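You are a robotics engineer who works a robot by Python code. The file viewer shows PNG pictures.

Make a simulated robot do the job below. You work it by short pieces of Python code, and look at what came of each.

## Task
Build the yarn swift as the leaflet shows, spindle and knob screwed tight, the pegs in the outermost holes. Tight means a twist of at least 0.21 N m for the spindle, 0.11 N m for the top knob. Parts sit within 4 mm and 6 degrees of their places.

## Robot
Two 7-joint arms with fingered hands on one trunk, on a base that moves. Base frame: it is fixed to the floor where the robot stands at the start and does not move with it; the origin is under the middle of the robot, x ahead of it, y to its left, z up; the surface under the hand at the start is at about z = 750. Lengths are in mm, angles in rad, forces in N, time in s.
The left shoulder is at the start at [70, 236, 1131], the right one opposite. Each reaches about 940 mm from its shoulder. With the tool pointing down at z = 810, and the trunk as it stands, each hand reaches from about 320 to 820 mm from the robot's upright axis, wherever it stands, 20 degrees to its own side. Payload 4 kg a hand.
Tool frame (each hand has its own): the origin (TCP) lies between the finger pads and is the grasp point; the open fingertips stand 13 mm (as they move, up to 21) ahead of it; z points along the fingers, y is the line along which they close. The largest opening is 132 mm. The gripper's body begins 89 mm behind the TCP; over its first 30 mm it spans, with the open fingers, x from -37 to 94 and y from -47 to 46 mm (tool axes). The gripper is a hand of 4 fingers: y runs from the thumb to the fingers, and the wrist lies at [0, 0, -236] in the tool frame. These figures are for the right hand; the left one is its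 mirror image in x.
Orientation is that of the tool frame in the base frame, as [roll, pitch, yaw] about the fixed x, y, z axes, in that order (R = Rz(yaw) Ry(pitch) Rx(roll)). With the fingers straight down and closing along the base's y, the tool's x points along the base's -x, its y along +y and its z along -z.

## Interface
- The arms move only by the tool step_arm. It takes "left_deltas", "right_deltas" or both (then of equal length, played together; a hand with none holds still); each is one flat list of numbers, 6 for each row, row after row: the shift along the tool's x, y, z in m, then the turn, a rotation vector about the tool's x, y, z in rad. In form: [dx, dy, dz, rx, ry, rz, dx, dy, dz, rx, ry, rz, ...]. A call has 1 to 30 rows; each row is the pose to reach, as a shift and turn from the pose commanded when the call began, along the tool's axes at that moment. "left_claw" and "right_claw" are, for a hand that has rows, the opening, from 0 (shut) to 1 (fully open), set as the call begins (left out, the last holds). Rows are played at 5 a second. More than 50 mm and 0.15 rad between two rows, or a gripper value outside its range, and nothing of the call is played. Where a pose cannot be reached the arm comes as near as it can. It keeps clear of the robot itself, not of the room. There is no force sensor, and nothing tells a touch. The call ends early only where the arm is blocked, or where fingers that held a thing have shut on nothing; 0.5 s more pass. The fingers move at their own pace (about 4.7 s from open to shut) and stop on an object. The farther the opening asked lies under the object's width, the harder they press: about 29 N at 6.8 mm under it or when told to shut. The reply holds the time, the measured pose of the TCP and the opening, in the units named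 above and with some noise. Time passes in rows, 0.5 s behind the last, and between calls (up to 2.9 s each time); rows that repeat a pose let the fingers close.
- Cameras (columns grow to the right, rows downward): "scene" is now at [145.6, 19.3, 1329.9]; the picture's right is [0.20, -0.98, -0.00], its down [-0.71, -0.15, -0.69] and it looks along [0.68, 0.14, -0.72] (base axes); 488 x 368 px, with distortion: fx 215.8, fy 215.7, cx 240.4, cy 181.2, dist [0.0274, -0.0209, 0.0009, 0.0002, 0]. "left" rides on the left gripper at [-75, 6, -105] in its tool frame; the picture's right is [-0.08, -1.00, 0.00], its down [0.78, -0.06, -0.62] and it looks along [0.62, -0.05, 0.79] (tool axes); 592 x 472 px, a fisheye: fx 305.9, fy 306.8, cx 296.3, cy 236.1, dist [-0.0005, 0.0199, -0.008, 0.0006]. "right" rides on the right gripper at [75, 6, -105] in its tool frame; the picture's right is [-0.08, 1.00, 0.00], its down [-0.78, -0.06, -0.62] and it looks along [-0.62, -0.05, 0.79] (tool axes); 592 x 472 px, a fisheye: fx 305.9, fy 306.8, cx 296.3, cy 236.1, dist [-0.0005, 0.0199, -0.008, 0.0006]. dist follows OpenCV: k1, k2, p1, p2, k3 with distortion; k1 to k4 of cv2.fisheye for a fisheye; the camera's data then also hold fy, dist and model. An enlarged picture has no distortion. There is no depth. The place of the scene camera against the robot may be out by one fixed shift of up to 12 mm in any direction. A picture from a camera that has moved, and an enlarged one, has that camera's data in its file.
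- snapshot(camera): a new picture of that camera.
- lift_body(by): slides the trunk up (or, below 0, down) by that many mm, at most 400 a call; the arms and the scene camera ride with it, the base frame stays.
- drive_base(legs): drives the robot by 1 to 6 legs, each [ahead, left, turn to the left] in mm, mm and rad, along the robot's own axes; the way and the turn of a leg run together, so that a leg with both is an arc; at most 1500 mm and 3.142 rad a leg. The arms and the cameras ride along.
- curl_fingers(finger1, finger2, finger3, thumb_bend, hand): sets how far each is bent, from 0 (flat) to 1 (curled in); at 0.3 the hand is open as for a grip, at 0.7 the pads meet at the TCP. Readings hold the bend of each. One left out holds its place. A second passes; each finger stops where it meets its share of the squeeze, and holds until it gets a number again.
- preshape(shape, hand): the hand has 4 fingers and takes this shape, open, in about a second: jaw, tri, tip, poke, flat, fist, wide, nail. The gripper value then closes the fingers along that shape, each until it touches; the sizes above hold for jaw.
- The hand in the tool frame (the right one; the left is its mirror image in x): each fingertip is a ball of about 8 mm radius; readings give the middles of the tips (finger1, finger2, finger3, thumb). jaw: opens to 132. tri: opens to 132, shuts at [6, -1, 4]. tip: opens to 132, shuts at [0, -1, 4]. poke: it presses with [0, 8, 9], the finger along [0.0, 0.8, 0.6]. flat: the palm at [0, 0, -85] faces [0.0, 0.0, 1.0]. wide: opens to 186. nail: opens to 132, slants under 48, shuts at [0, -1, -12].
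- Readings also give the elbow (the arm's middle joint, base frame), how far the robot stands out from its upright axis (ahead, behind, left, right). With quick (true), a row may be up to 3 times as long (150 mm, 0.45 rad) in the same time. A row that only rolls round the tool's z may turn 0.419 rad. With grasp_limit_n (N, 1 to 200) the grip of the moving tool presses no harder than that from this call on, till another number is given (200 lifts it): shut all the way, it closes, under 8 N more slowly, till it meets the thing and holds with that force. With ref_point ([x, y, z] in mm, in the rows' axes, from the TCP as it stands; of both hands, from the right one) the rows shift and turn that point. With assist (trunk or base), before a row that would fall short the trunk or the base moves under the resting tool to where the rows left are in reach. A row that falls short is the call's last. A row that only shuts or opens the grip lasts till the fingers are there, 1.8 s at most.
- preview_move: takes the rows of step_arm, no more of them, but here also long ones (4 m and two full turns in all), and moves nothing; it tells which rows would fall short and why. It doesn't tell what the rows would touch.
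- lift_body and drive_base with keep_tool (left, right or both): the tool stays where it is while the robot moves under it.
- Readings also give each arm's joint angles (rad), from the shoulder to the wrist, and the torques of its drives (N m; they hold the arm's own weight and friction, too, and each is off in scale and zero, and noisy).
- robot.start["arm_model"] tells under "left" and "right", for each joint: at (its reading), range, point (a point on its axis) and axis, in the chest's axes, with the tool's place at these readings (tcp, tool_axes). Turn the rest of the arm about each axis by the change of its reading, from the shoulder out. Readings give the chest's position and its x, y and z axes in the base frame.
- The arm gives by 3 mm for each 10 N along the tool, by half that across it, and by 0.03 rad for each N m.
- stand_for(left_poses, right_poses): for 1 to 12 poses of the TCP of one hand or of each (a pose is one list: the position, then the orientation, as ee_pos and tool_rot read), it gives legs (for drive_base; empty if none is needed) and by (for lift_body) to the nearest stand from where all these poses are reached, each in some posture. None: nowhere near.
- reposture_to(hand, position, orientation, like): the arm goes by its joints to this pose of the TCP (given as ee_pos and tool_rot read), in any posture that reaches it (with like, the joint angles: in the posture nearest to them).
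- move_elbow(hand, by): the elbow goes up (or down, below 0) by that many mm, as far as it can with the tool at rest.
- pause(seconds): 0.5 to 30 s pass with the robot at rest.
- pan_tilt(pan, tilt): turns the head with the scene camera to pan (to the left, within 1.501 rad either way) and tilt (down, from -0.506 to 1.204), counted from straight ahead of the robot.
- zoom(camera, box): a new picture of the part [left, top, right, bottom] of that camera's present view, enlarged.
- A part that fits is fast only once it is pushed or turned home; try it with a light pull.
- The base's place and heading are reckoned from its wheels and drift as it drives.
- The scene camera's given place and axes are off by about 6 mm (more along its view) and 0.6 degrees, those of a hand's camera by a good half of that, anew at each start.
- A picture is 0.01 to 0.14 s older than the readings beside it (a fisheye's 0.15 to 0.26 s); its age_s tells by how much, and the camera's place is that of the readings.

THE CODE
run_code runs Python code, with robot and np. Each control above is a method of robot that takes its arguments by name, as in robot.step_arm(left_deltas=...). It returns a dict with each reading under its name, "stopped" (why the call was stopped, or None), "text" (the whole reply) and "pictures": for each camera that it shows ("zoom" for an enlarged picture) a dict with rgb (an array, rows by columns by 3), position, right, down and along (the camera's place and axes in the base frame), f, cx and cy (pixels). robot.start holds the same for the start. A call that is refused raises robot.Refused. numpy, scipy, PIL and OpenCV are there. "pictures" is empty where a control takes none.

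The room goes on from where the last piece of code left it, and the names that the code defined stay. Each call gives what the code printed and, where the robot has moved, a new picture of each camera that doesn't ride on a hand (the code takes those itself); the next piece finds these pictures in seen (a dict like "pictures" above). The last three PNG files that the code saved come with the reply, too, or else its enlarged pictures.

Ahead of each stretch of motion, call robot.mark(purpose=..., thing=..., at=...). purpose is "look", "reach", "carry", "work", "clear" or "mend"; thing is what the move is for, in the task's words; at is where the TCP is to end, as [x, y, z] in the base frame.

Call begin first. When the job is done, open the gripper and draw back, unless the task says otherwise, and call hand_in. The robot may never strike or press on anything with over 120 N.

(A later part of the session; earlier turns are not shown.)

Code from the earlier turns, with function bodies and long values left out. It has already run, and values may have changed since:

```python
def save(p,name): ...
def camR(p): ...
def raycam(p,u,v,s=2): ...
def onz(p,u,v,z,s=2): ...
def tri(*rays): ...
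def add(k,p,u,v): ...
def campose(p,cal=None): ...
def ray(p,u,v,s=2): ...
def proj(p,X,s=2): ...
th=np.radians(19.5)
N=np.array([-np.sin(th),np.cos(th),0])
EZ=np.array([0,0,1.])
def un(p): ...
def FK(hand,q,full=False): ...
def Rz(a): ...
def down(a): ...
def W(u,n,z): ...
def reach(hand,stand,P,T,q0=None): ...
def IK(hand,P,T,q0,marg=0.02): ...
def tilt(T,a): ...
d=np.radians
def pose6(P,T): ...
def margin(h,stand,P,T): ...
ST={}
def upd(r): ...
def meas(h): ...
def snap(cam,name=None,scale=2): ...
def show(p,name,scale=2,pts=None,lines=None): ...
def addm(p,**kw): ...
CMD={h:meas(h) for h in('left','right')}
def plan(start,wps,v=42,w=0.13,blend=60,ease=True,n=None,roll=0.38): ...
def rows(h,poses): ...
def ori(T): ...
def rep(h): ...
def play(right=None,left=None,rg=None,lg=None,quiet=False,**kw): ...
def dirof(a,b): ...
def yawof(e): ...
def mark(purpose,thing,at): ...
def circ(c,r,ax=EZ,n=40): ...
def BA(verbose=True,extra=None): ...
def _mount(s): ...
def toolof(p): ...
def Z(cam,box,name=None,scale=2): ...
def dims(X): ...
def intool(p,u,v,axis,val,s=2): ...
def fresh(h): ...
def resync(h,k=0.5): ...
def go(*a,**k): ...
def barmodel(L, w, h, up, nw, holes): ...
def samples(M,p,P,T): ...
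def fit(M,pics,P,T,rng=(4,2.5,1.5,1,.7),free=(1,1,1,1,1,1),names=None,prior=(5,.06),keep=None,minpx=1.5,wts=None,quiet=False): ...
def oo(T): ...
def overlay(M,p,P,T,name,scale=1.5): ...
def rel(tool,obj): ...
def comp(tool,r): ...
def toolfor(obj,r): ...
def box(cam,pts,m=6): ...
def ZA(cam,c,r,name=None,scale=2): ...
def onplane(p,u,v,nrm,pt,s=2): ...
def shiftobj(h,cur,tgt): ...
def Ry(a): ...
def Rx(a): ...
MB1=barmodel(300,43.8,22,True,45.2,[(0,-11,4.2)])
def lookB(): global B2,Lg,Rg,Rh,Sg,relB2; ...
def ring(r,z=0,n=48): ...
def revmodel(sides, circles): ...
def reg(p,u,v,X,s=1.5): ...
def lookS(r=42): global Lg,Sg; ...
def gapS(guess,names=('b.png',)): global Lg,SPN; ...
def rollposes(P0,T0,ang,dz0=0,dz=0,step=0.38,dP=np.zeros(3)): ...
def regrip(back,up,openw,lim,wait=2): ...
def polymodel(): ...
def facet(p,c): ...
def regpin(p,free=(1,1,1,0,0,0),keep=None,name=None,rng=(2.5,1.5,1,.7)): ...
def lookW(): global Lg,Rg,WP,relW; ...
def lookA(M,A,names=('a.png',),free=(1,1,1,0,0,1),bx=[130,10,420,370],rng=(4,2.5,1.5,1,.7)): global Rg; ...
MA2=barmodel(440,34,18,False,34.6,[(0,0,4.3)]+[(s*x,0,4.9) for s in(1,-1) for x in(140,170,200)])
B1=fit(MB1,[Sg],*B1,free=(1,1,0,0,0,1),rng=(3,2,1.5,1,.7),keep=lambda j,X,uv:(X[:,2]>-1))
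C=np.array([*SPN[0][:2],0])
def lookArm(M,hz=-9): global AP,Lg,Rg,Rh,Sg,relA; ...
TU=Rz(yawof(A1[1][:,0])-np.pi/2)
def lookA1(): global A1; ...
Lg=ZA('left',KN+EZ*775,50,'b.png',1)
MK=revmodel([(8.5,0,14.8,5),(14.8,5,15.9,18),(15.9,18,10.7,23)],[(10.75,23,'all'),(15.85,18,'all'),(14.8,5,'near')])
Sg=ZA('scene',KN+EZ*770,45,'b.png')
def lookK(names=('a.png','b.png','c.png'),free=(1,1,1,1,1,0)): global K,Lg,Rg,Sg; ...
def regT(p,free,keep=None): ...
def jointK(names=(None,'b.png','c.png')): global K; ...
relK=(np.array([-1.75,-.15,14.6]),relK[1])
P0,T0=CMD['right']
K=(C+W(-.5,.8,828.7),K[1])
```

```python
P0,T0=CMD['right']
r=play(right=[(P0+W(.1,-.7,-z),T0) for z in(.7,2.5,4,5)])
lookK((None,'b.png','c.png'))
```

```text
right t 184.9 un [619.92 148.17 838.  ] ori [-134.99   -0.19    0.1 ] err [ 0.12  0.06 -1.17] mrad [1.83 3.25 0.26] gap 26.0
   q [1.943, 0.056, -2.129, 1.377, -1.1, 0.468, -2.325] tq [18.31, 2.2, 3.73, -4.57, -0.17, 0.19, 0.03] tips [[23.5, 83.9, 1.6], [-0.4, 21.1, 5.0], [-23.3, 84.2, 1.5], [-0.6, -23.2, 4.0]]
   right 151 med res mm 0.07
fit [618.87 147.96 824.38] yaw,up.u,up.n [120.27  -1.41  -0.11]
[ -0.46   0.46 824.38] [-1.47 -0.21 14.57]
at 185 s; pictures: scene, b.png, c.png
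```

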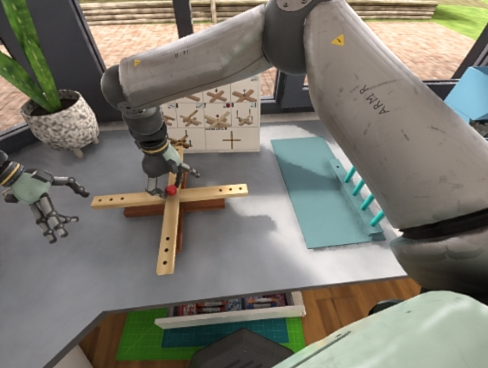

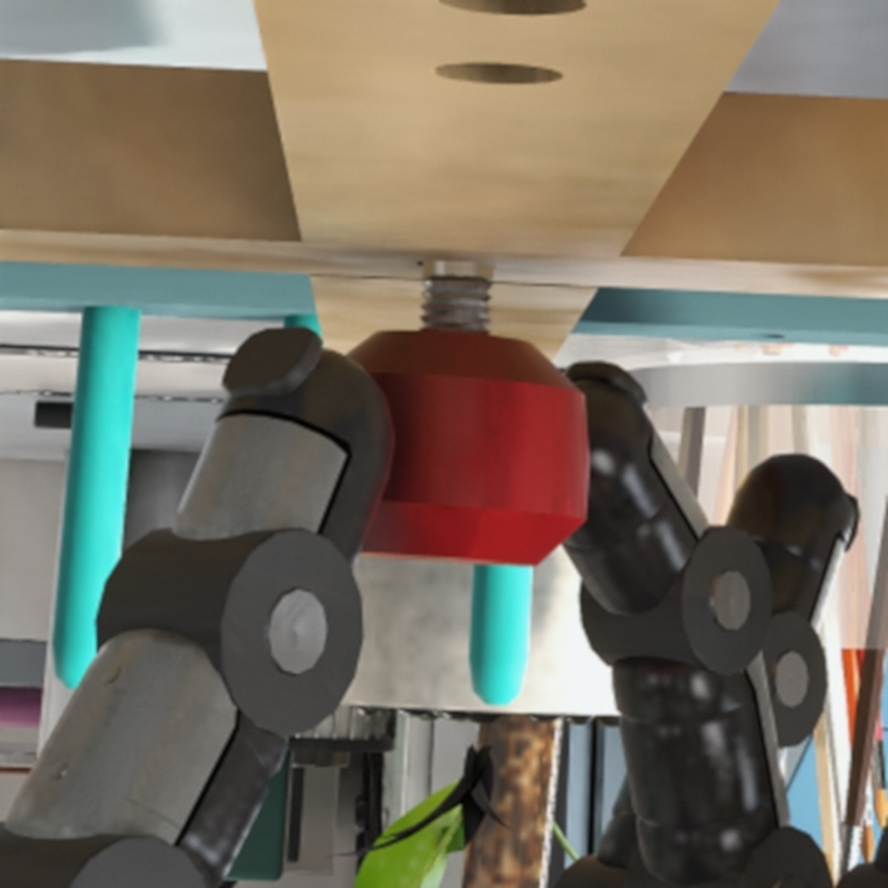

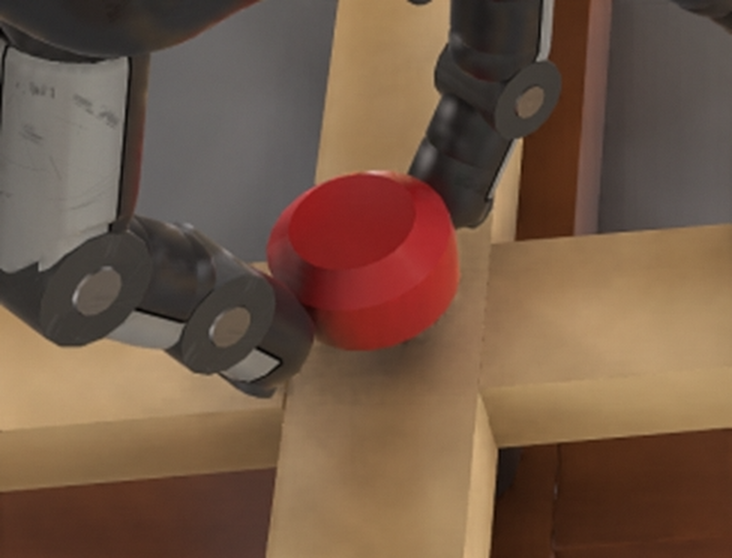

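```python
MKZ=revmodel([],[(10.75,23,'near'),(15.85,18,'near'),(14.8,5,'near'),(8.5,0,'near')])
def gapK(guess,name='b.png'):
    global Lg
    Lg=ZA('left',C+EZ*830,30)
    a=fit(MA2,[Lg],C+EZ*817.4,TU,free=(0,0,1,1,1,0),rng=(2,1,.7),quiet=True,prior=(5,.01),keep=lambda j,X,uv:(X[:,2]>-1)&(X[:,1]>16)&(np.abs(X[:,0])>19))
    dz=(a[0]+a[1]@np.array([0,17,0]))[2]-817.4
    k=fit(MKZ,[Lg],C+EZ*(817.4+dz+guess),Rz(th),free=(0,0,1,0,0,0),rng=(2,1.2,.7),quiet=True,names=[name])
    print('knob above arms %.2f'%(k[0][2]-817.4-dz),'dz %.2f'%dz)
def lookBase():
    S_=ZA('scene',C+EZ*785,160)
    a=fit(MB1,[S_],*B1,free=(1,1,0,0,0,1),rng=(3,2,1.5,1),quiet=True,keep=lambda j,X,uv:(X[:,1]>20)&(np.abs(X[:,0])>40)); print('base',un(a[0]),oo(a[1])[0])
gapK(7)
P0,T0=CMD['right']; ecc=np.array([-1.5,-.2,0]); ax=P0+T0@ecc
mark('work','top knob',P0-EZ*6)
ps=[(P-T@ecc,T) for P,T in rollposes(ax,T0,d(295),2,1.5)]
try: r=play(right=ps)
except robot.Refused as e:
    print(e); r=play(right=[(P-T@ecc,T) for P,T in rollposes(ax,T0,d(295),2,1.5,step=.145)])
gapK(5); lookBase()
```

```text
knob above arms 8.05 dz -0.09
right t 188.6 un [618.29 148.96 838.7 ] ori [-69.95   0.08   0.21] err [0.02 0.29 3.03] mrad [ 3.71 -1.41  0.79] gap 25.9
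   q [1.838, 0.094, -1.958, 1.332, -1.269, 0.346, 2.735] tq [17.89, 1.94, 3.52, -3.76, -0.5, 0.06, -0.08] tips [[23.5, 83.9, 1.6], [-0.4, 21.1, 5.0], [-23.9, 77.7, 3.3], [-0.2, -21.5, 3.0]]
knob above arms 5.48 dz 0.30
base [620.11 148.06 772.43] 87.63372698534243
at 189 s; pictures: scene, b.png
```

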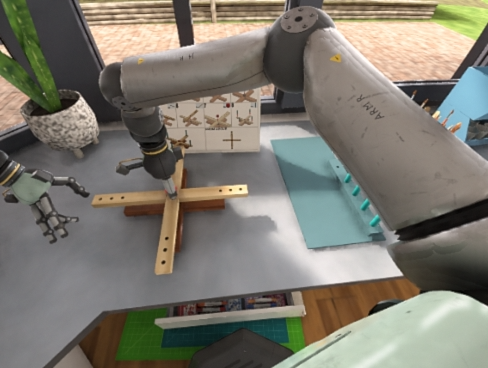

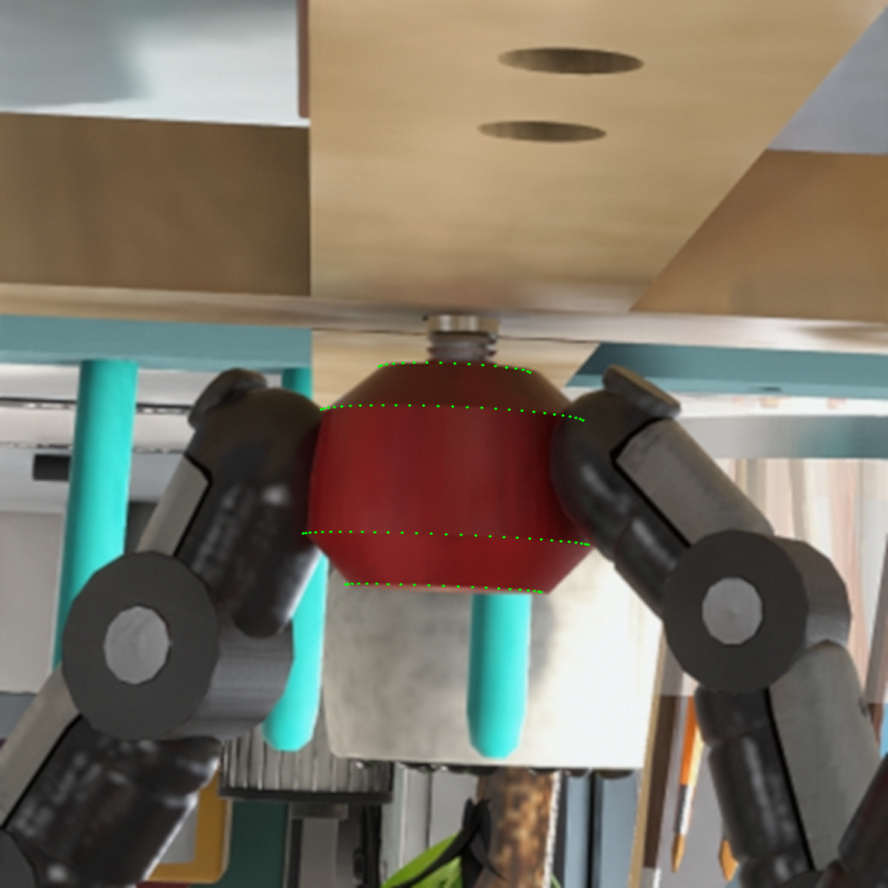

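```python
import inspect
rep('right'); rep('left')
print(un(CMD['right'][0]), oo(CMD['right'][1]))
print(list(ST.keys()))
```

```text
right t 188.6 un [618.29 148.96 838.7 ] ori [-69.95   0.08   0.21] err [0.02 0.29 3.03] mrad [ 3.71 -1.41  0.79] gap 25.9
   q [1.838, 0.094, -1.958, 1.332, -1.269, 0.346, 2.735] tq [17.89, 1.94, 3.52, -3.76, -0.5, 0.06, -0.08] tips [[23.5, 83.9, 1.6], [-0.4, 21.1, 5.0], [-23.9, 77.7, 3.3], [-0.2, -21.5, 3.0]]
left t 188.6 un [624.73 412.2  801.6 ] ori [ 88.61  -0.5  -30.13] err [-0.29  0.39  1.1 ] mrad [-2.51 -3.91  3.32] gap 66.4
   q [1.721, 0.449, -2.278, 0.85, -0.991, 1.023, -1.292] tq [35.11, -0.49, 5.73, -4.57, 0.25, 0.19, 0.04] tips [[-23.0, 102.2, -12.4], [0.1, 40.5, 6.7], [23.3, 103.2, -12.5], [-0.5, -43.2, 4.0]]
[618.27 148.67 835.67] [110.   0.   0.]
['stopped', 'clock', 'left_ee_pos', 'left_tool_rot', 'left_finger_gap', 'left_shape', 'left_bend', 'left_fingertips', 'left_joint angles', 'left_joint torques', 'left_elbow', 'right_ee_pos', 'right_tool_rot', 'right_finger_gap', 'right_shape', 'right_bend', 'right_fingertips', 'right_joint angles', 'right_joint torques', 'right_elbow', 'trunk travel left (down, up)', 'robot x, y, heading', 'stands out', 'chest position', 'chest axes', 'head pan, tilt', 'arm_model', "left joints allow a turn about the tool's z of", "right joints allow a turn about the tool's z of"]
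at 189 s; pictures: none, as the robot has not moved
```

```python
lookK()
gapK(5.5,'d.png')
lookBase()
print(MK if not callable(MK) else '')
```

```text
right 136 med res mm 0.07
fit [619.69 147.37 822.98] yaw,up.u,up.n [-174.84    0.07   -0.49]
[  0.36  -0.13 822.98] [-2.02  0.35 13.46]
knob above arms 5.48 dz 0.31
base [620.11 148.04 772.43] 87.63726986388865
at 189 s; pictures: b.png, c.png, d.png
```

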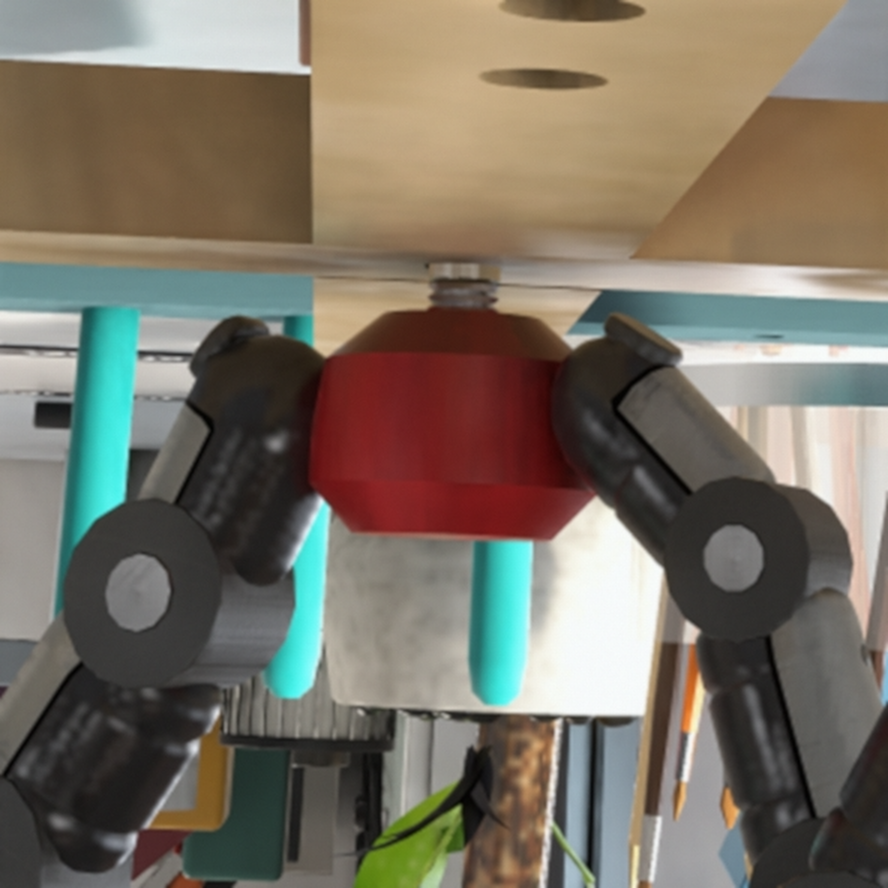

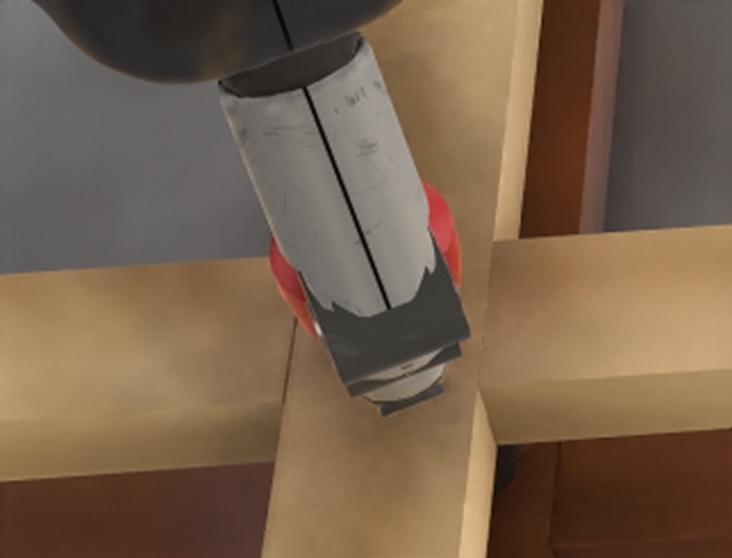

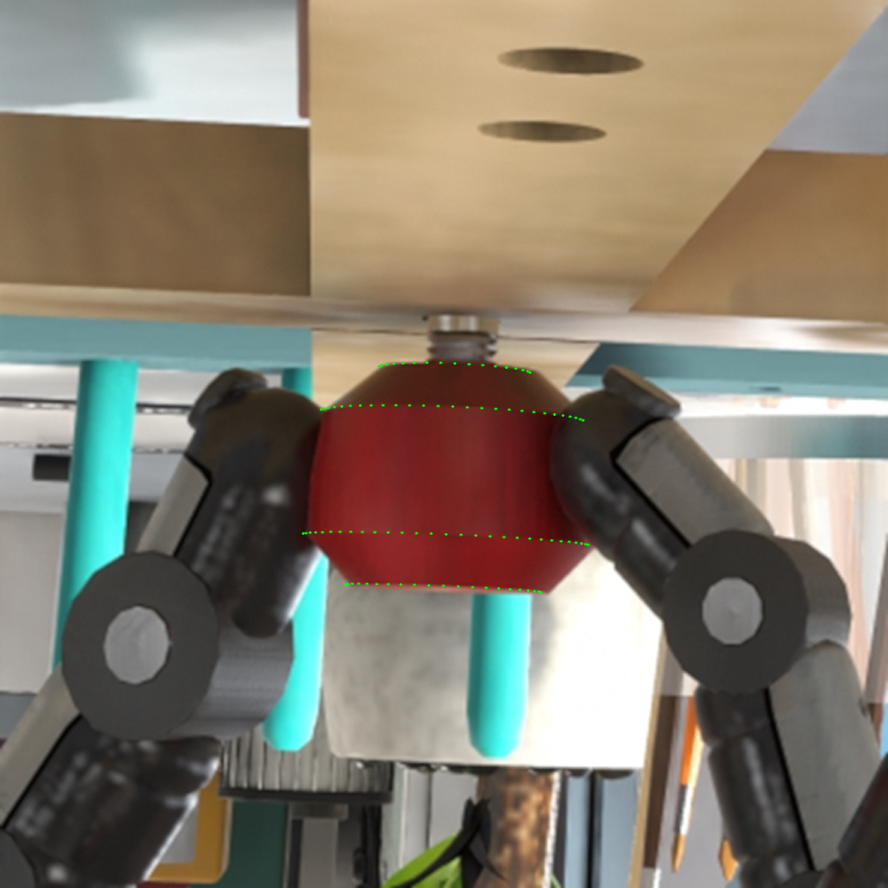

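```python
P0,T0=CMD['right']
print(un(meas('right')[0]+T0@np.array([-2.0,0.6,0])))
KC=W(619.8,147.6,0)
def regrip2(back,P1,openw,lim):
    P0,T0=CMD['right']
    play(right=[(P0+EZ*(P1[2]-P0[2])*.6,T0)]+rollposes(P0+EZ*(P1[2]-P0[2]),T0,-back,dP=(P1-P0)*np.array([1,1,0])),rg=openw)
mark('work','top knob',KC+EZ*839.3)
regrip2(d(300),KC+EZ*839.3,42,16)
lookK(names=('a.png','b.png',None)); gapK(5.5,'d.png')
```

```text
[619.53 147.28 838.7 ]
right t 192.5 un [620.17 147.97 839.1 ] ori [-130.06    0.1     0.07] err [ 0.37  0.37 -0.2 ] mrad [ 1.15 -1.74 -1.  ] gap 41.8
   q [2.025, 0.014, -2.262, 1.419, -0.942, 0.545, -2.318] tq [17.26, 2.14, 3.4, -5.75, -0.13, 0.05, 0.02] tips [[23.4, 102.5, -13.2], [0.3, 29.0, 6.0], [-23.3, 103.1, -11.7], [-0.5, -32.0, 4.1]]
   right 151 med res mm 0.07
fit [620.39 148.98 823.38] yaw,up.u,up.n [125.19   0.02  -0.44]
[  1.06   1.48 823.38] [ 0.69  1.34 15.6 ]
knob above arms 5.50 dz 0.60
at 193 s; pictures: scene, a.png, b.png, d.png
```

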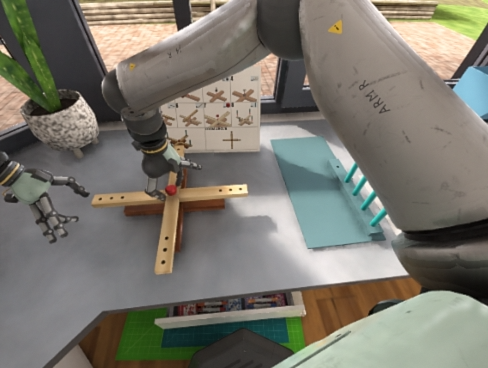

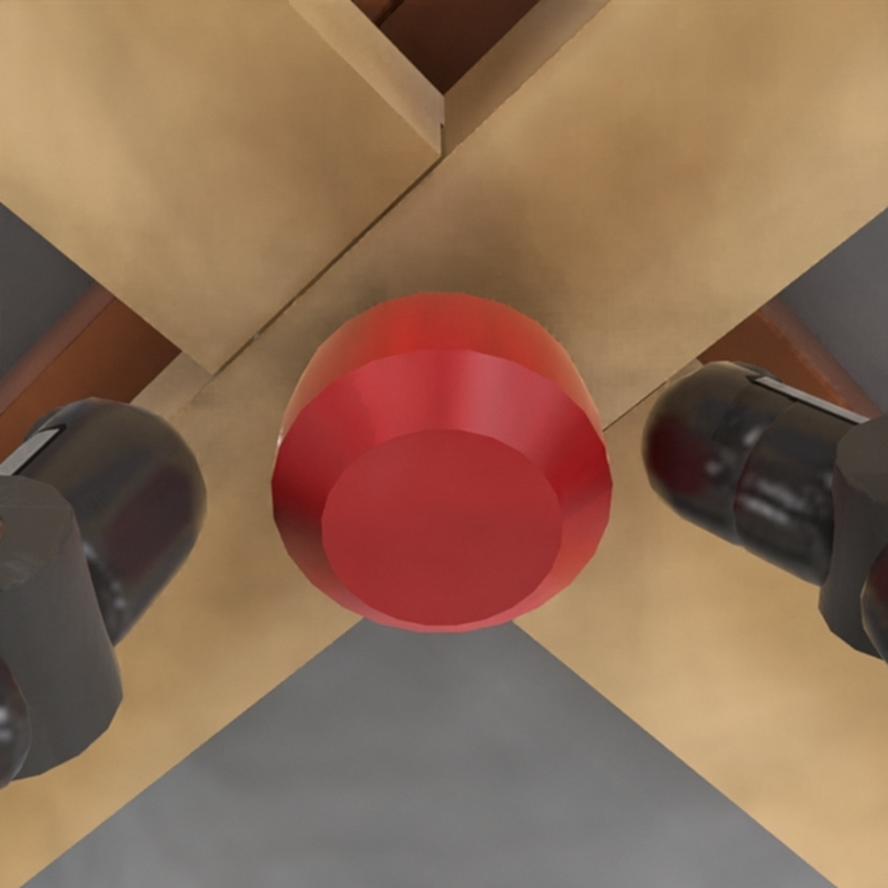

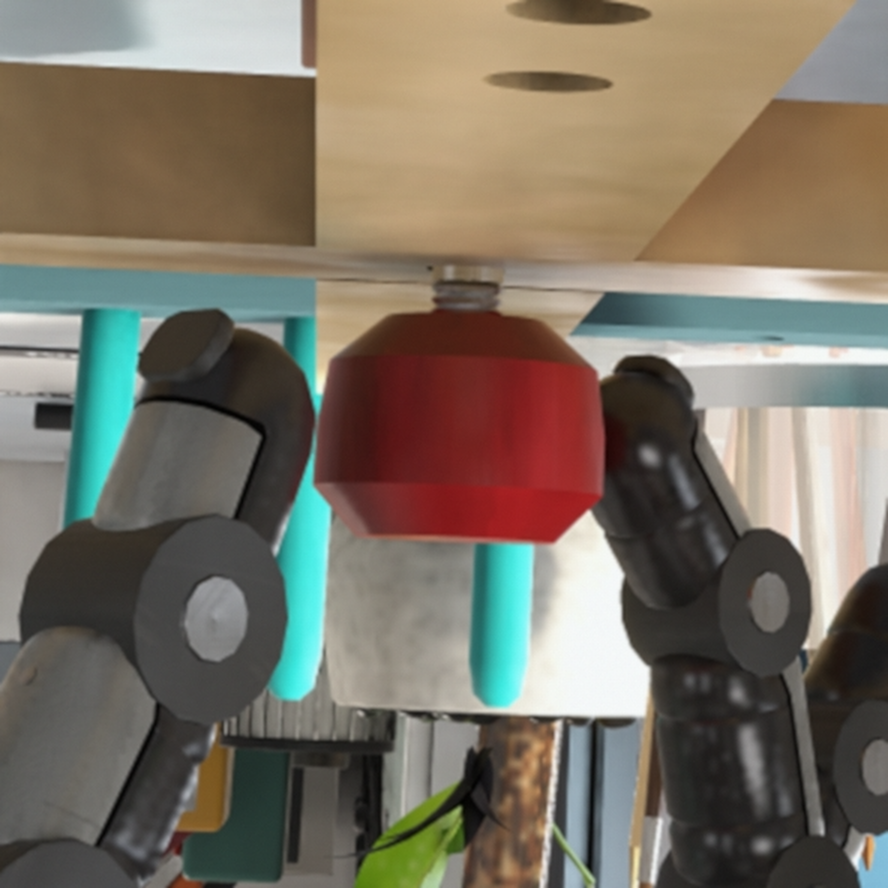

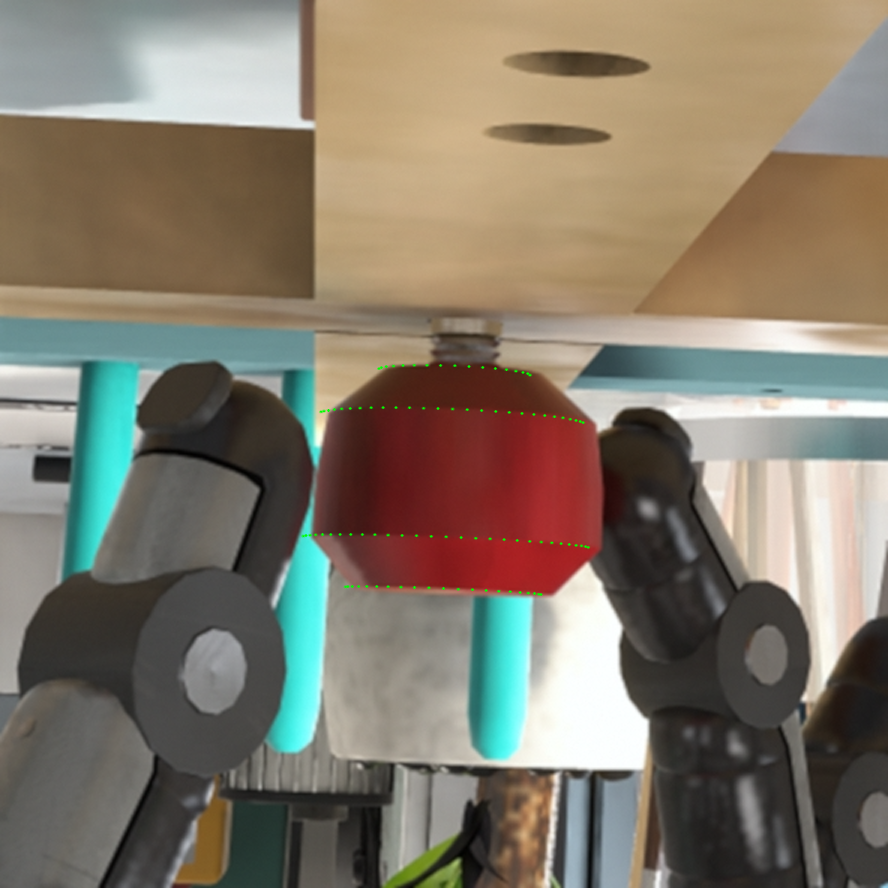

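```python
P0,T0=CMD['right']
play(right=[(P0-EZ*1.2,T0)],rg=0,grasp_limit_n=16)
play(right=rollposes(*CMD['right'],d(300),0.8,1.05,dP=W(0.2,0.5,0)))
gapK(4.5,'d.png'); lookBase(); lookK(names=('a.png',None,None))
```

```text
right t 193.2 un [620.29 147.72 838.8 ] ori [-130.11    0.14    0.11] err [0.49 0.12 0.7 ] mrad [ 1.91 -2.38 -2.  ] gap 29.1
   q [2.023, 0.016, -2.262, 1.421, -0.941, 0.543, -2.314] tq [18.15, 2.77, 2.56, -5.57, -0.02, 0.14, 0.05] tips [[23.4, 102.5, -13.2], [0.1, 23.1, 6.2], [-23.3, 103.1, -11.7], [0.1, -24.8, 3.4]]
right t 197.1 un [619.98 148.35 837.2 ] ori [-70.47  -0.23  -0.14] err [-0.02  0.25  0.95] mrad [-2.49  3.98 -8.2 ] gap 25.4
   q [1.847, 0.084, -1.979, 1.319, -1.258, 0.368, 2.738] tq [18.45, 0.3, 3.57, -3.84, 0.02, 0.0, 0.01] tips [[23.2, 82.5, 1.2], [-0.3, 19.5, 5.2], [-22.7, 78.8, 2.9], [0.4, -22.2, 2.5]]
knob above arms 4.47 dz -0.60
base [620.01 148.64 772.43] 86.97480187228294
   right 138 med res mm 0.08
fit [619.5  148.99 821.88] yaw,up.u,up.n [-175.17    0.06   -0.28]
[  0.18   1.49 821.88] [ 0.6  -0.34 14.34]
at 197 s; pictures: scene, d.png, a.png
```

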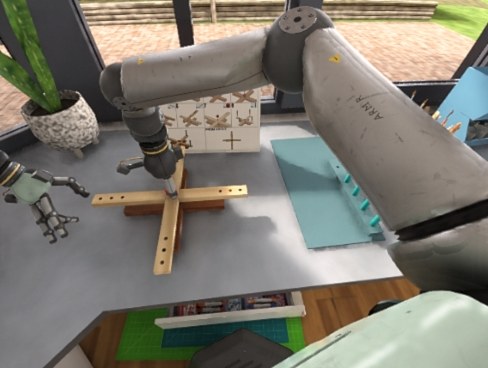

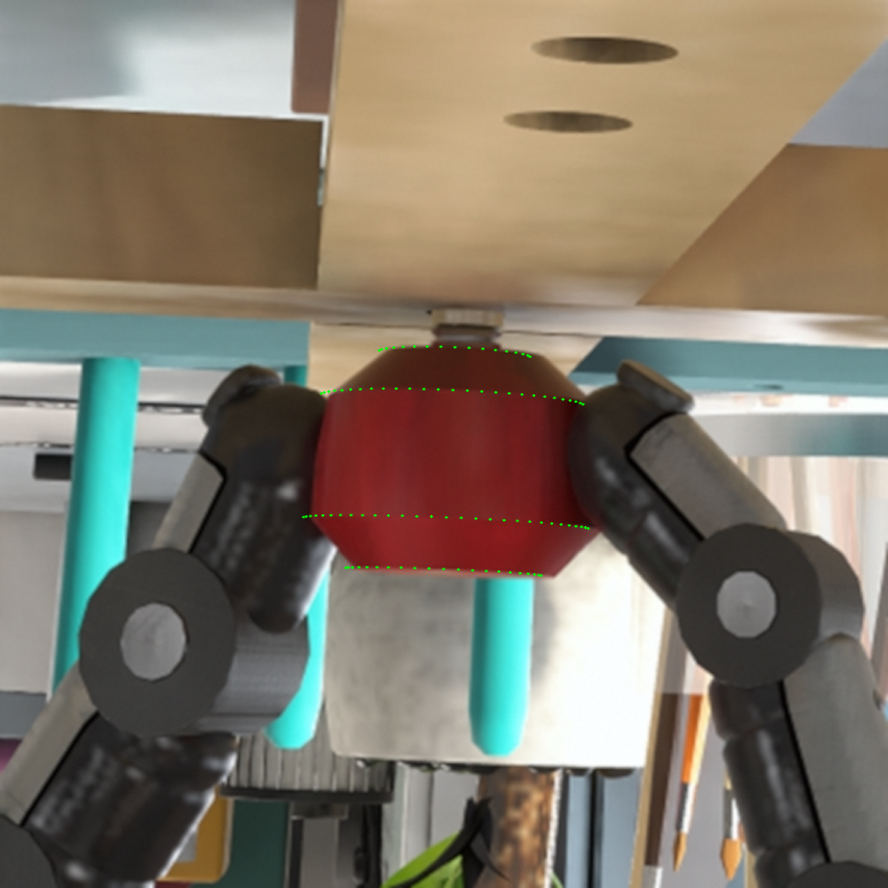

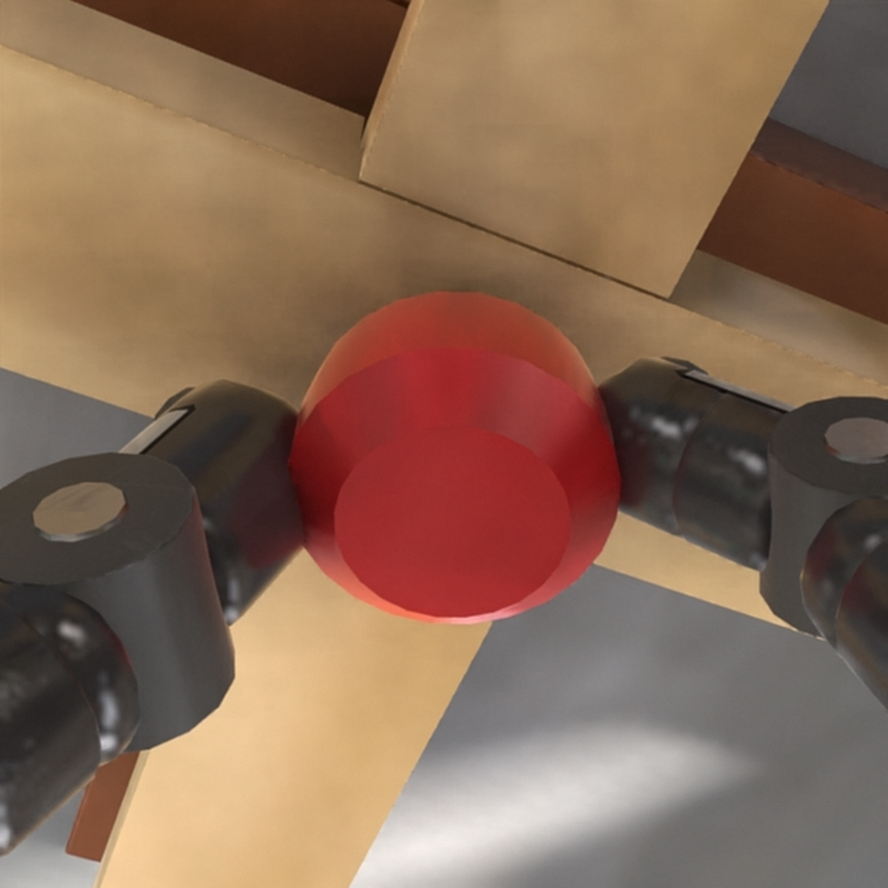

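```python
KC=W(619.9,148.4,0)
def stroke(zgrip,ang=300,back=300,lim=16,dz0=.8):
    mark('work','top knob',KC+EZ*(zgrip-2))
    regrip2(d(back),KC+EZ*zgrip,42,lim)
    P0,T0=CMD['right']
    play(right=[(P0-EZ*1.2,T0)],rg=0,grasp_limit_n=lim,quiet=True)
    play(right=rollposes(*CMD['right'],d(ang),dz0,1.25*ang/360))
stroke(838.6)
gapK(3.4,'d.png'); lookBase(); lookK(names=('a.png',None,None))
```

```text
right t 201.0 un [620.13 149.36 839.1 ] ori [-130.29    0.25   -0.29] err [0.23 0.96 0.5 ] mrad [-5.01 -4.39 -5.  ] gap 42.1
   q [2.033, -0.003, -2.286, 1.415, -0.918, 0.56, -2.3] tq [17.63, 1.91, 2.69, -6.08, 0.02, 0.14, 0.0] tips [[22.7, 103.6, -11.8], [-0.2, 29.0, 6.0], [-23.3, 103.2, -12.3], [-0.3, -30.6, 3.0]]
right t 205.5 un [620.47 149.14 835.6 ] ori [-70.18  -0.15  -0.36] err [0.57 0.74 0.04] mrad [-6.27  2.62 -3.21] gap 26.6
   q [1.822, 0.089, -1.943, 1.309, -1.295, 0.335, 2.719] tq [18.23, 2.18, 4.14, -3.78, -0.29, -0.07, 0.17] tips [[23.2, 86.1, -0.2], [-0.5, 20.5, 5.4], [-22.8, 77.9, 2.9], [0.1, -21.9, 3.5]]
knob above arms 3.45 dz 0.04
base [619.66 148.77 772.43] 86.74236106188617
   right 138 med res mm 0.07
fit [620.58 149.48 821.  ] yaw,up.u,up.n [-174.96    0.02   -0.27]
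[  1.25   1.98 821.  ] [ 0.76 -0.26 13.97]
at 205 s; pictures: scene, d.png, a.png
```

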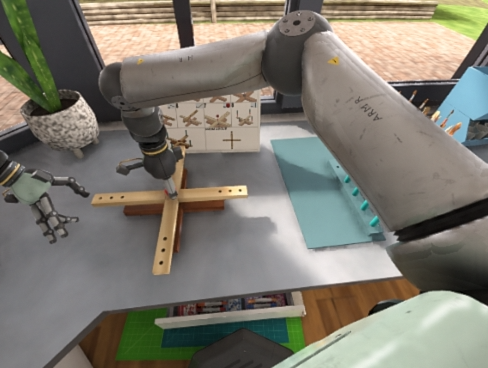

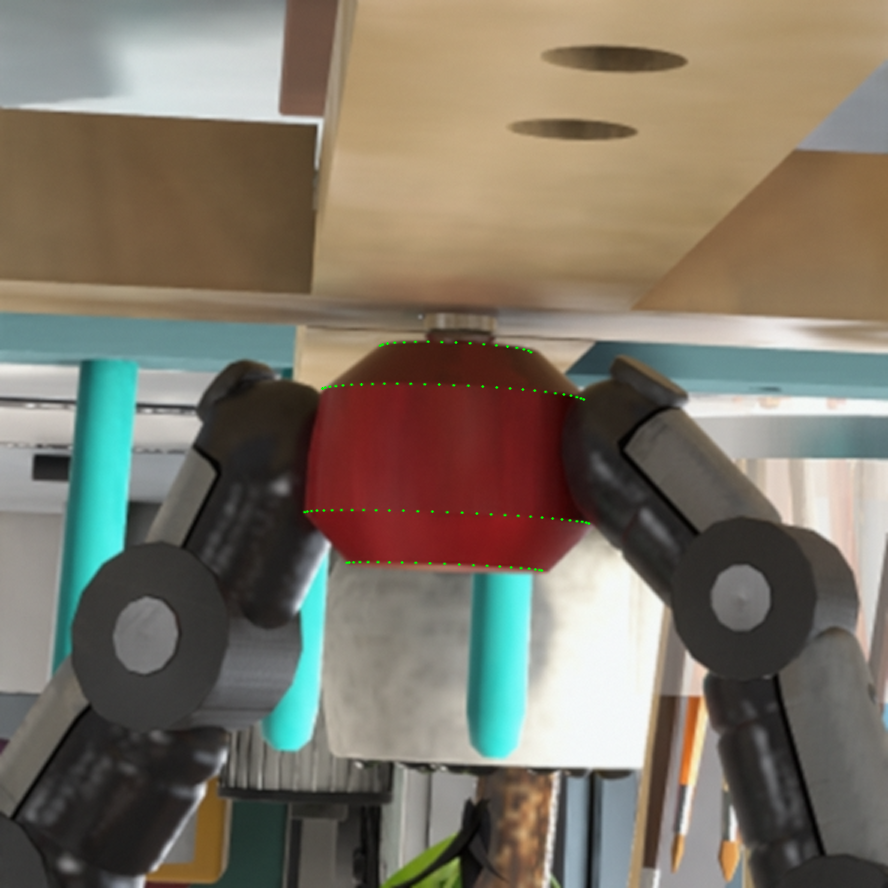

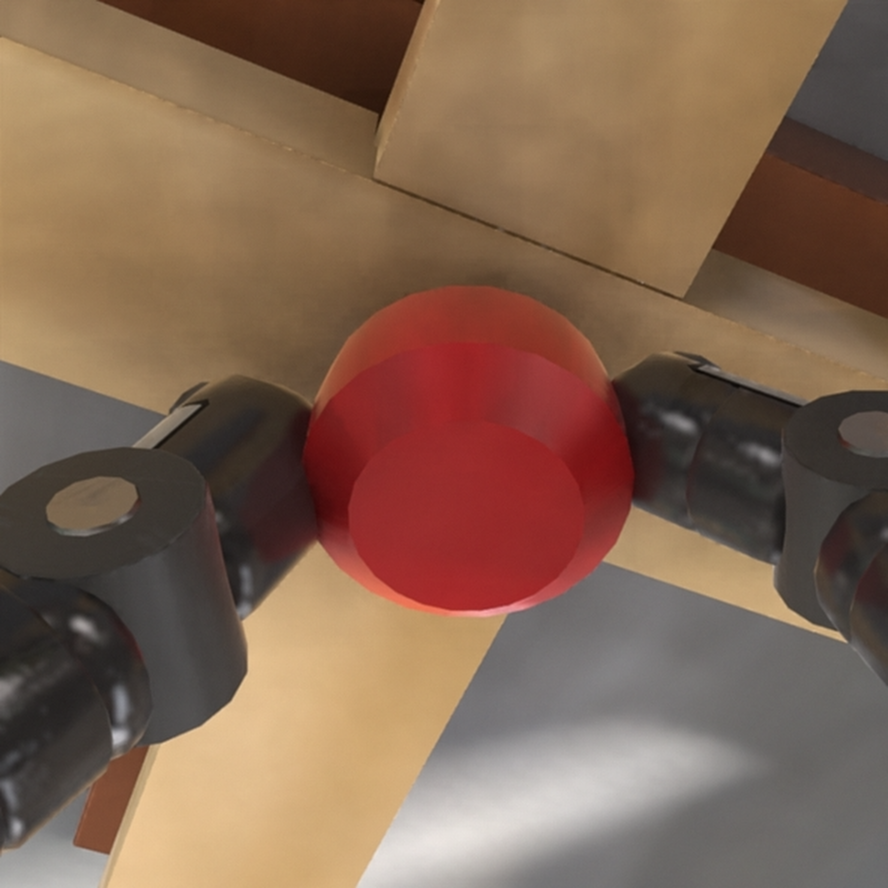

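```python
for i in range(6):
    r=robot.snapshot(camera='right')
    print([k for k in r.keys()] if i==0 else '', r.get('clock'), r.get('right_joint torques'))
Lg=ZA('left',KC+EZ*820,14,'b.png',1.5)
```

```text
['stopped', 'text', 'taken', 'pictures'] None None
 None None
 None None
 None None
 None None
 None None
at 205 s; pictures: b.png
```

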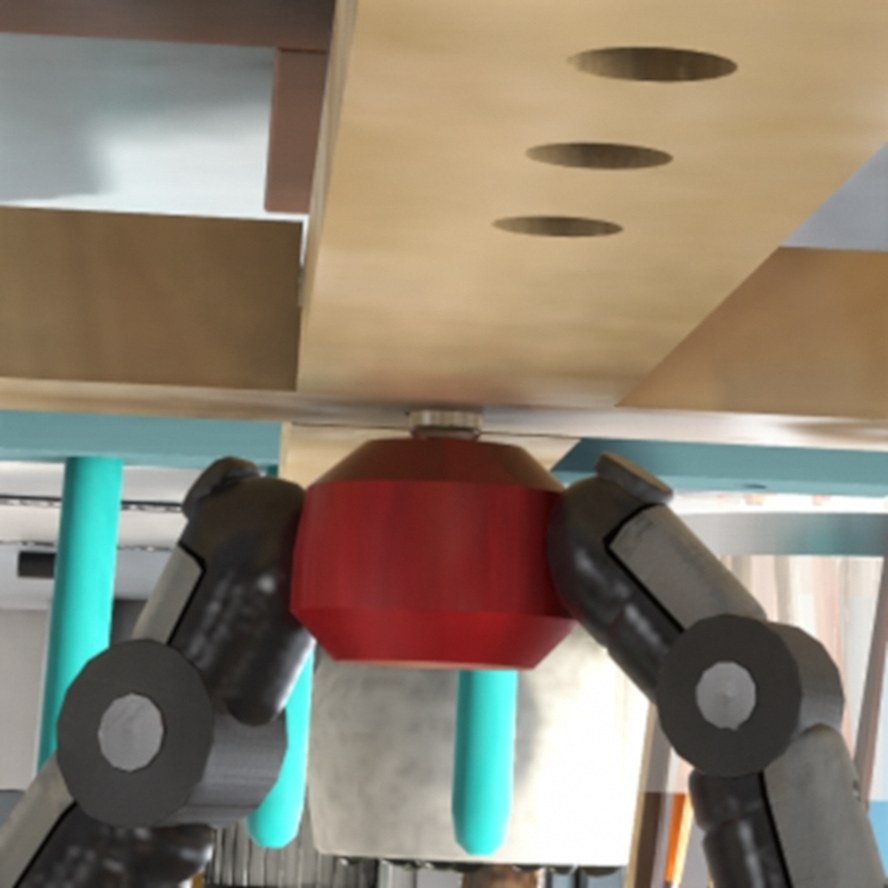

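```python
KC=W(619.9,148.6,0)
stroke(837.9,dz0=1.2)
gapK(2.4,'d.png'); lookBase(); lookK(names=('a.png',None,None))
```

```text
right t 209.5 un [619.66 147.73 838.3 ] ori [-130.     -0.25   -0.16] err [-0.24 -0.87  0.4 ] mrad [-2.81  4.43 -0.01] gap 42.5
   q [2.014, 0.007, -2.26, 1.403, -0.951, 0.553, -2.327] tq [18.71, 2.18, 2.7, -5.42, -0.14, 0.06, 0.04] tips [[22.4, 103.6, -12.2], [0.2, 28.7, 5.2], [-23.9, 102.0, -11.5], [-0.5, -31.1, 3.0]]
right t 214.1 un [619.05 149.   833.9 ] ori [-70.01  -0.14   0.13] err [-0.85  0.4  -0.56] mrad [ 2.27  2.52 -0.2 ] gap 28.0
   q [1.84, 0.089, -1.97, 1.326, -1.262, 0.356, 2.735] tq [18.13, 2.2, 3.73, -3.38, -0.28, -0.08, 0.01] tips [[22.7, 77.8, 3.0], [0.4, 21.1, 5.2], [-22.8, 83.8, 1.4], [-0.6, -22.0, 3.0]]
knob above arms 2.38 dz -0.32
base [617.61 150.03 772.43] 87.22819690634262
   right 140 med res mm 0.07
fit [619.41 149.53 819.34] yaw,up.u,up.n [-174.77    0.07   -0.45]
[  0.09   2.03 819.34] [ 0.52  0.01 14.24]
at 214 s; pictures: scene, d.png, a.png
```

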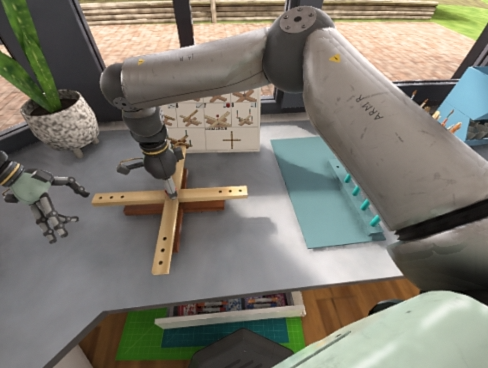

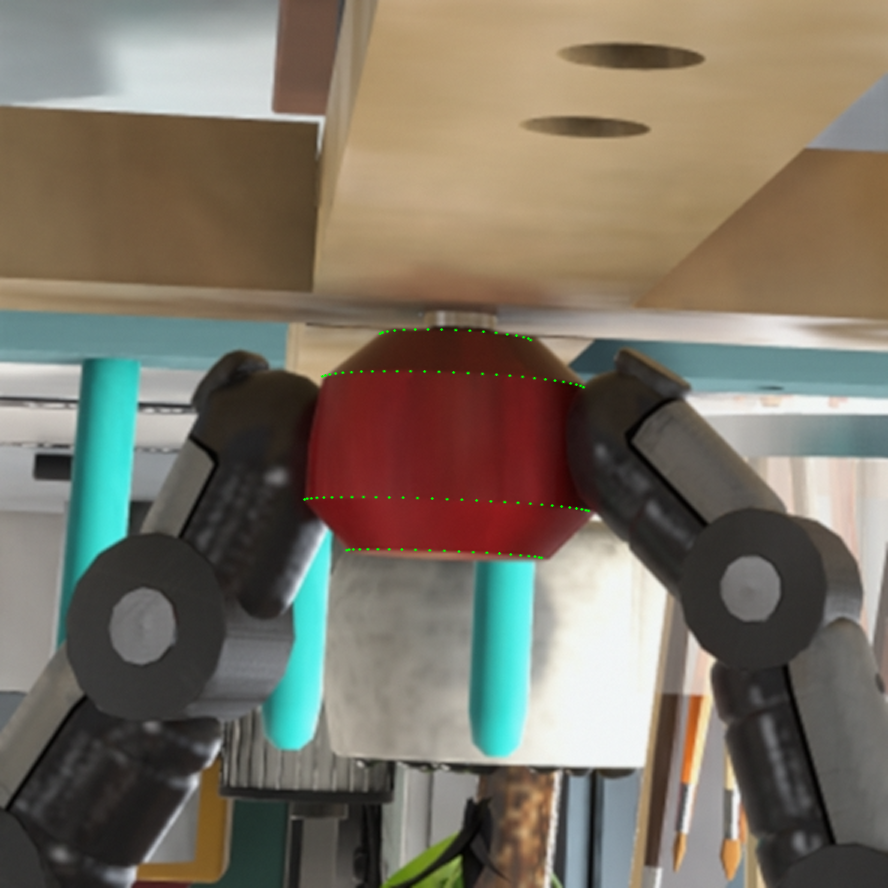

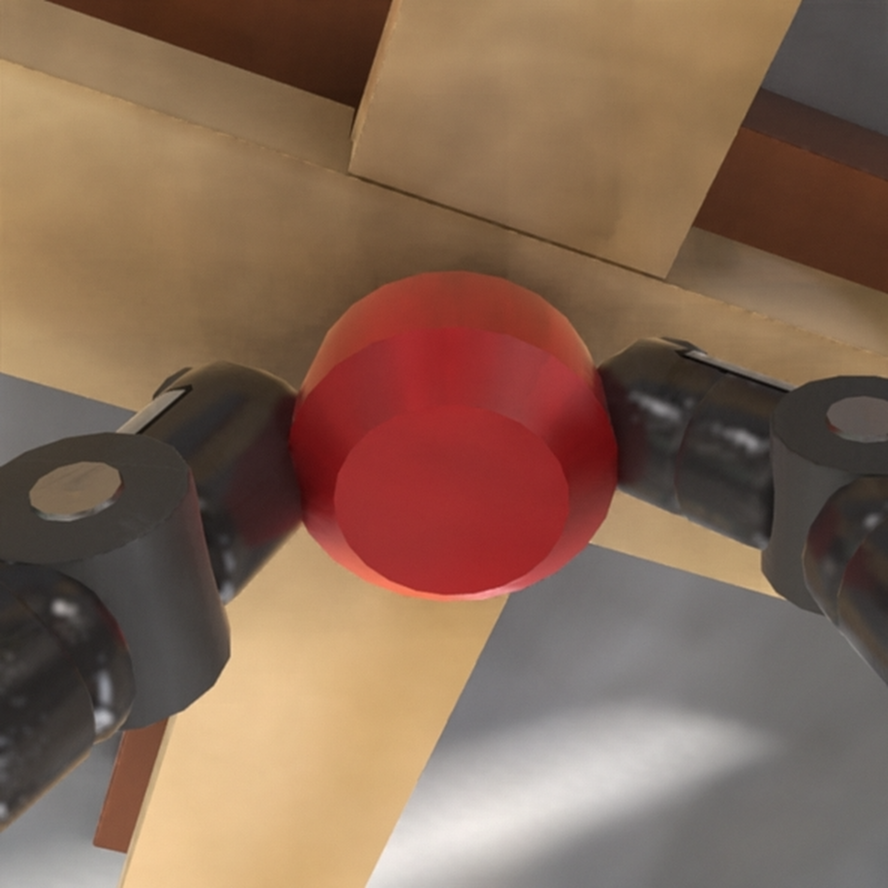

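```python
KC=W(619.6,149.0,0)
stroke(837.3,ang=110,dz0=4.3)
gapK(2.0,'d.png'); lookBase(); lookK(names=('a.png',None,None))
```

```text
right t 218.1 un [620.18 150.41 837.1 ] ori [-130.11    0.04   -0.18] err [ 0.58  1.41 -0.2 ] mrad [-3.2 -0.7 -2. ] gap 42.5
   q [2.026, -0.003, -2.285, 1.412, -0.92, 0.557, -2.304] tq [17.63, 2.56, 3.1, -5.24, -0.16, 0.19, 0.1] tips [[22.6, 102.9, -12.4], [-0.3, 29.1, 5.4], [-23.3, 102.5, -11.5], [0.6, -30.2, 3.9]]
right t 220.8 un [619.52 149.15 833.4 ] ori [119.82   0.21   0.05] err [-0.08  0.15  1.98] mrad [ 0.92 -3.61 -3.14] gap 28.0
   q [1.843, 0.082, -1.986, 1.328, -1.246, 0.356, -0.571] tq [15.43, -0.38, 3.56, -3.19, 0.18, 0.75, 0.08] tips [[23.1, 85.1, 1.9], [-0.1, 20.8, 4.5], [-23.2, 78.8, 3.3], [0.3, -20.8, 3.8]]
knob above arms 1.98 dz -0.10
base [617.65 149.74 772.43] 87.20450662448457
   right 149 med res mm 0.07
fit [619.71 148.78 820.44] yaw,up.u,up.n [15.07  0.13  0.12]
[  0.39   1.28 820.44] [ 0.25  0.67 13.42]
at 221 s; pictures: scene, d.png, a.png
```

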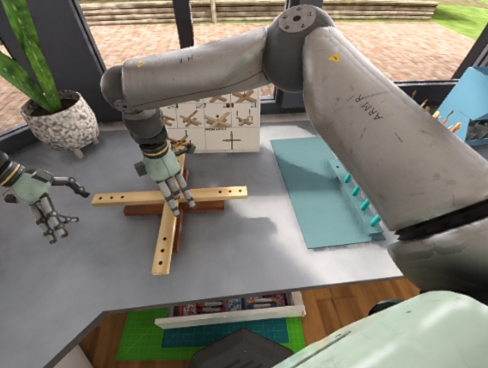

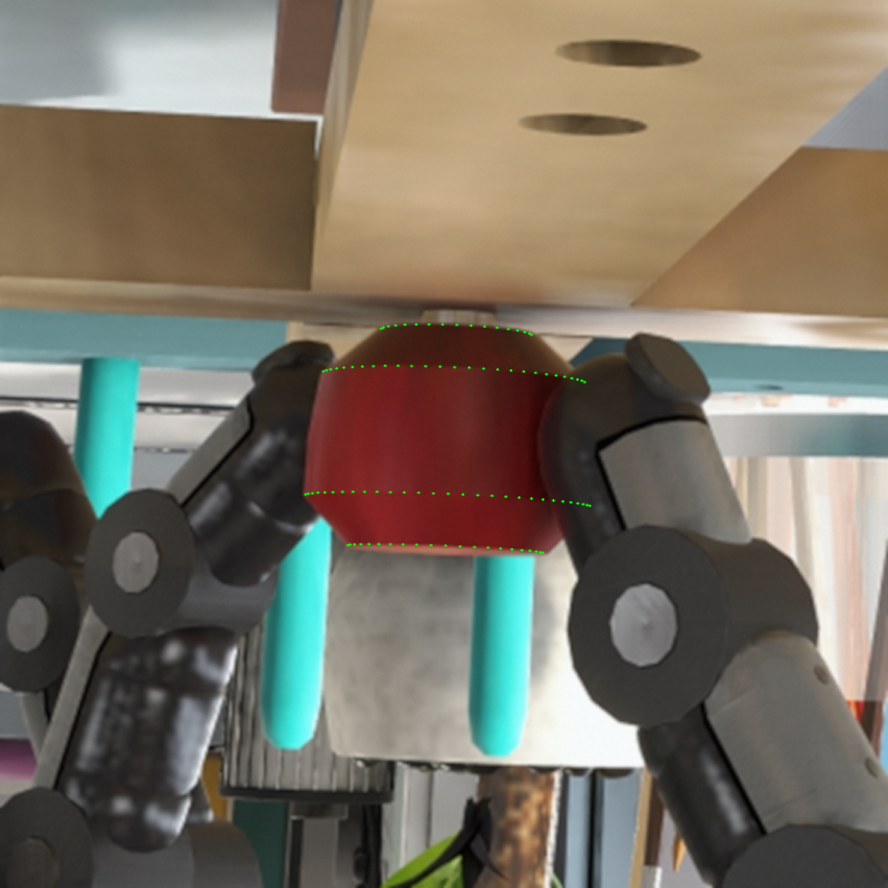

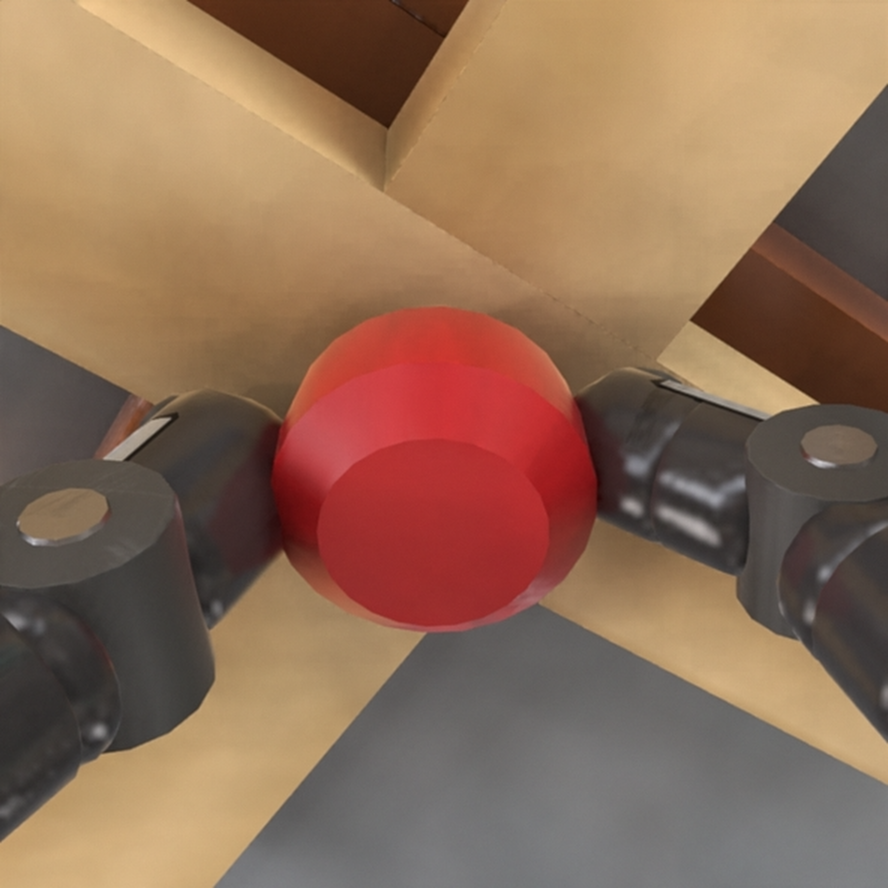

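```python
play(right=rollposes(*CMD['right'],d(35),0.5,0.12,step=.2))
gapK(1.9,'d.png'); lookBase()
```

```text
right t 222.2 un [619.97 149.21 833.9 ] ori [85.1   0.28  0.15] err [0.37 0.21 3.1 ] mrad [ 2.59 -4.83  1.72] gap 27.6
   q [1.857, 0.082, -2.007, 1.34, -1.223, 0.37, 0.049] tq [16.36, -0.03, 3.15, -3.49, 0.02, 0.86, 0.01] tips [[23.1, 85.1, 1.9], [-0.1, 20.8, 4.5], [-23.2, 78.8, 3.3], [0.3, -20.8, 3.8]]
knob above arms 1.90 dz -0.37
base [619.01 149.39 772.43] 86.09938551662037
at 222 s; pictures: scene, d.png
```

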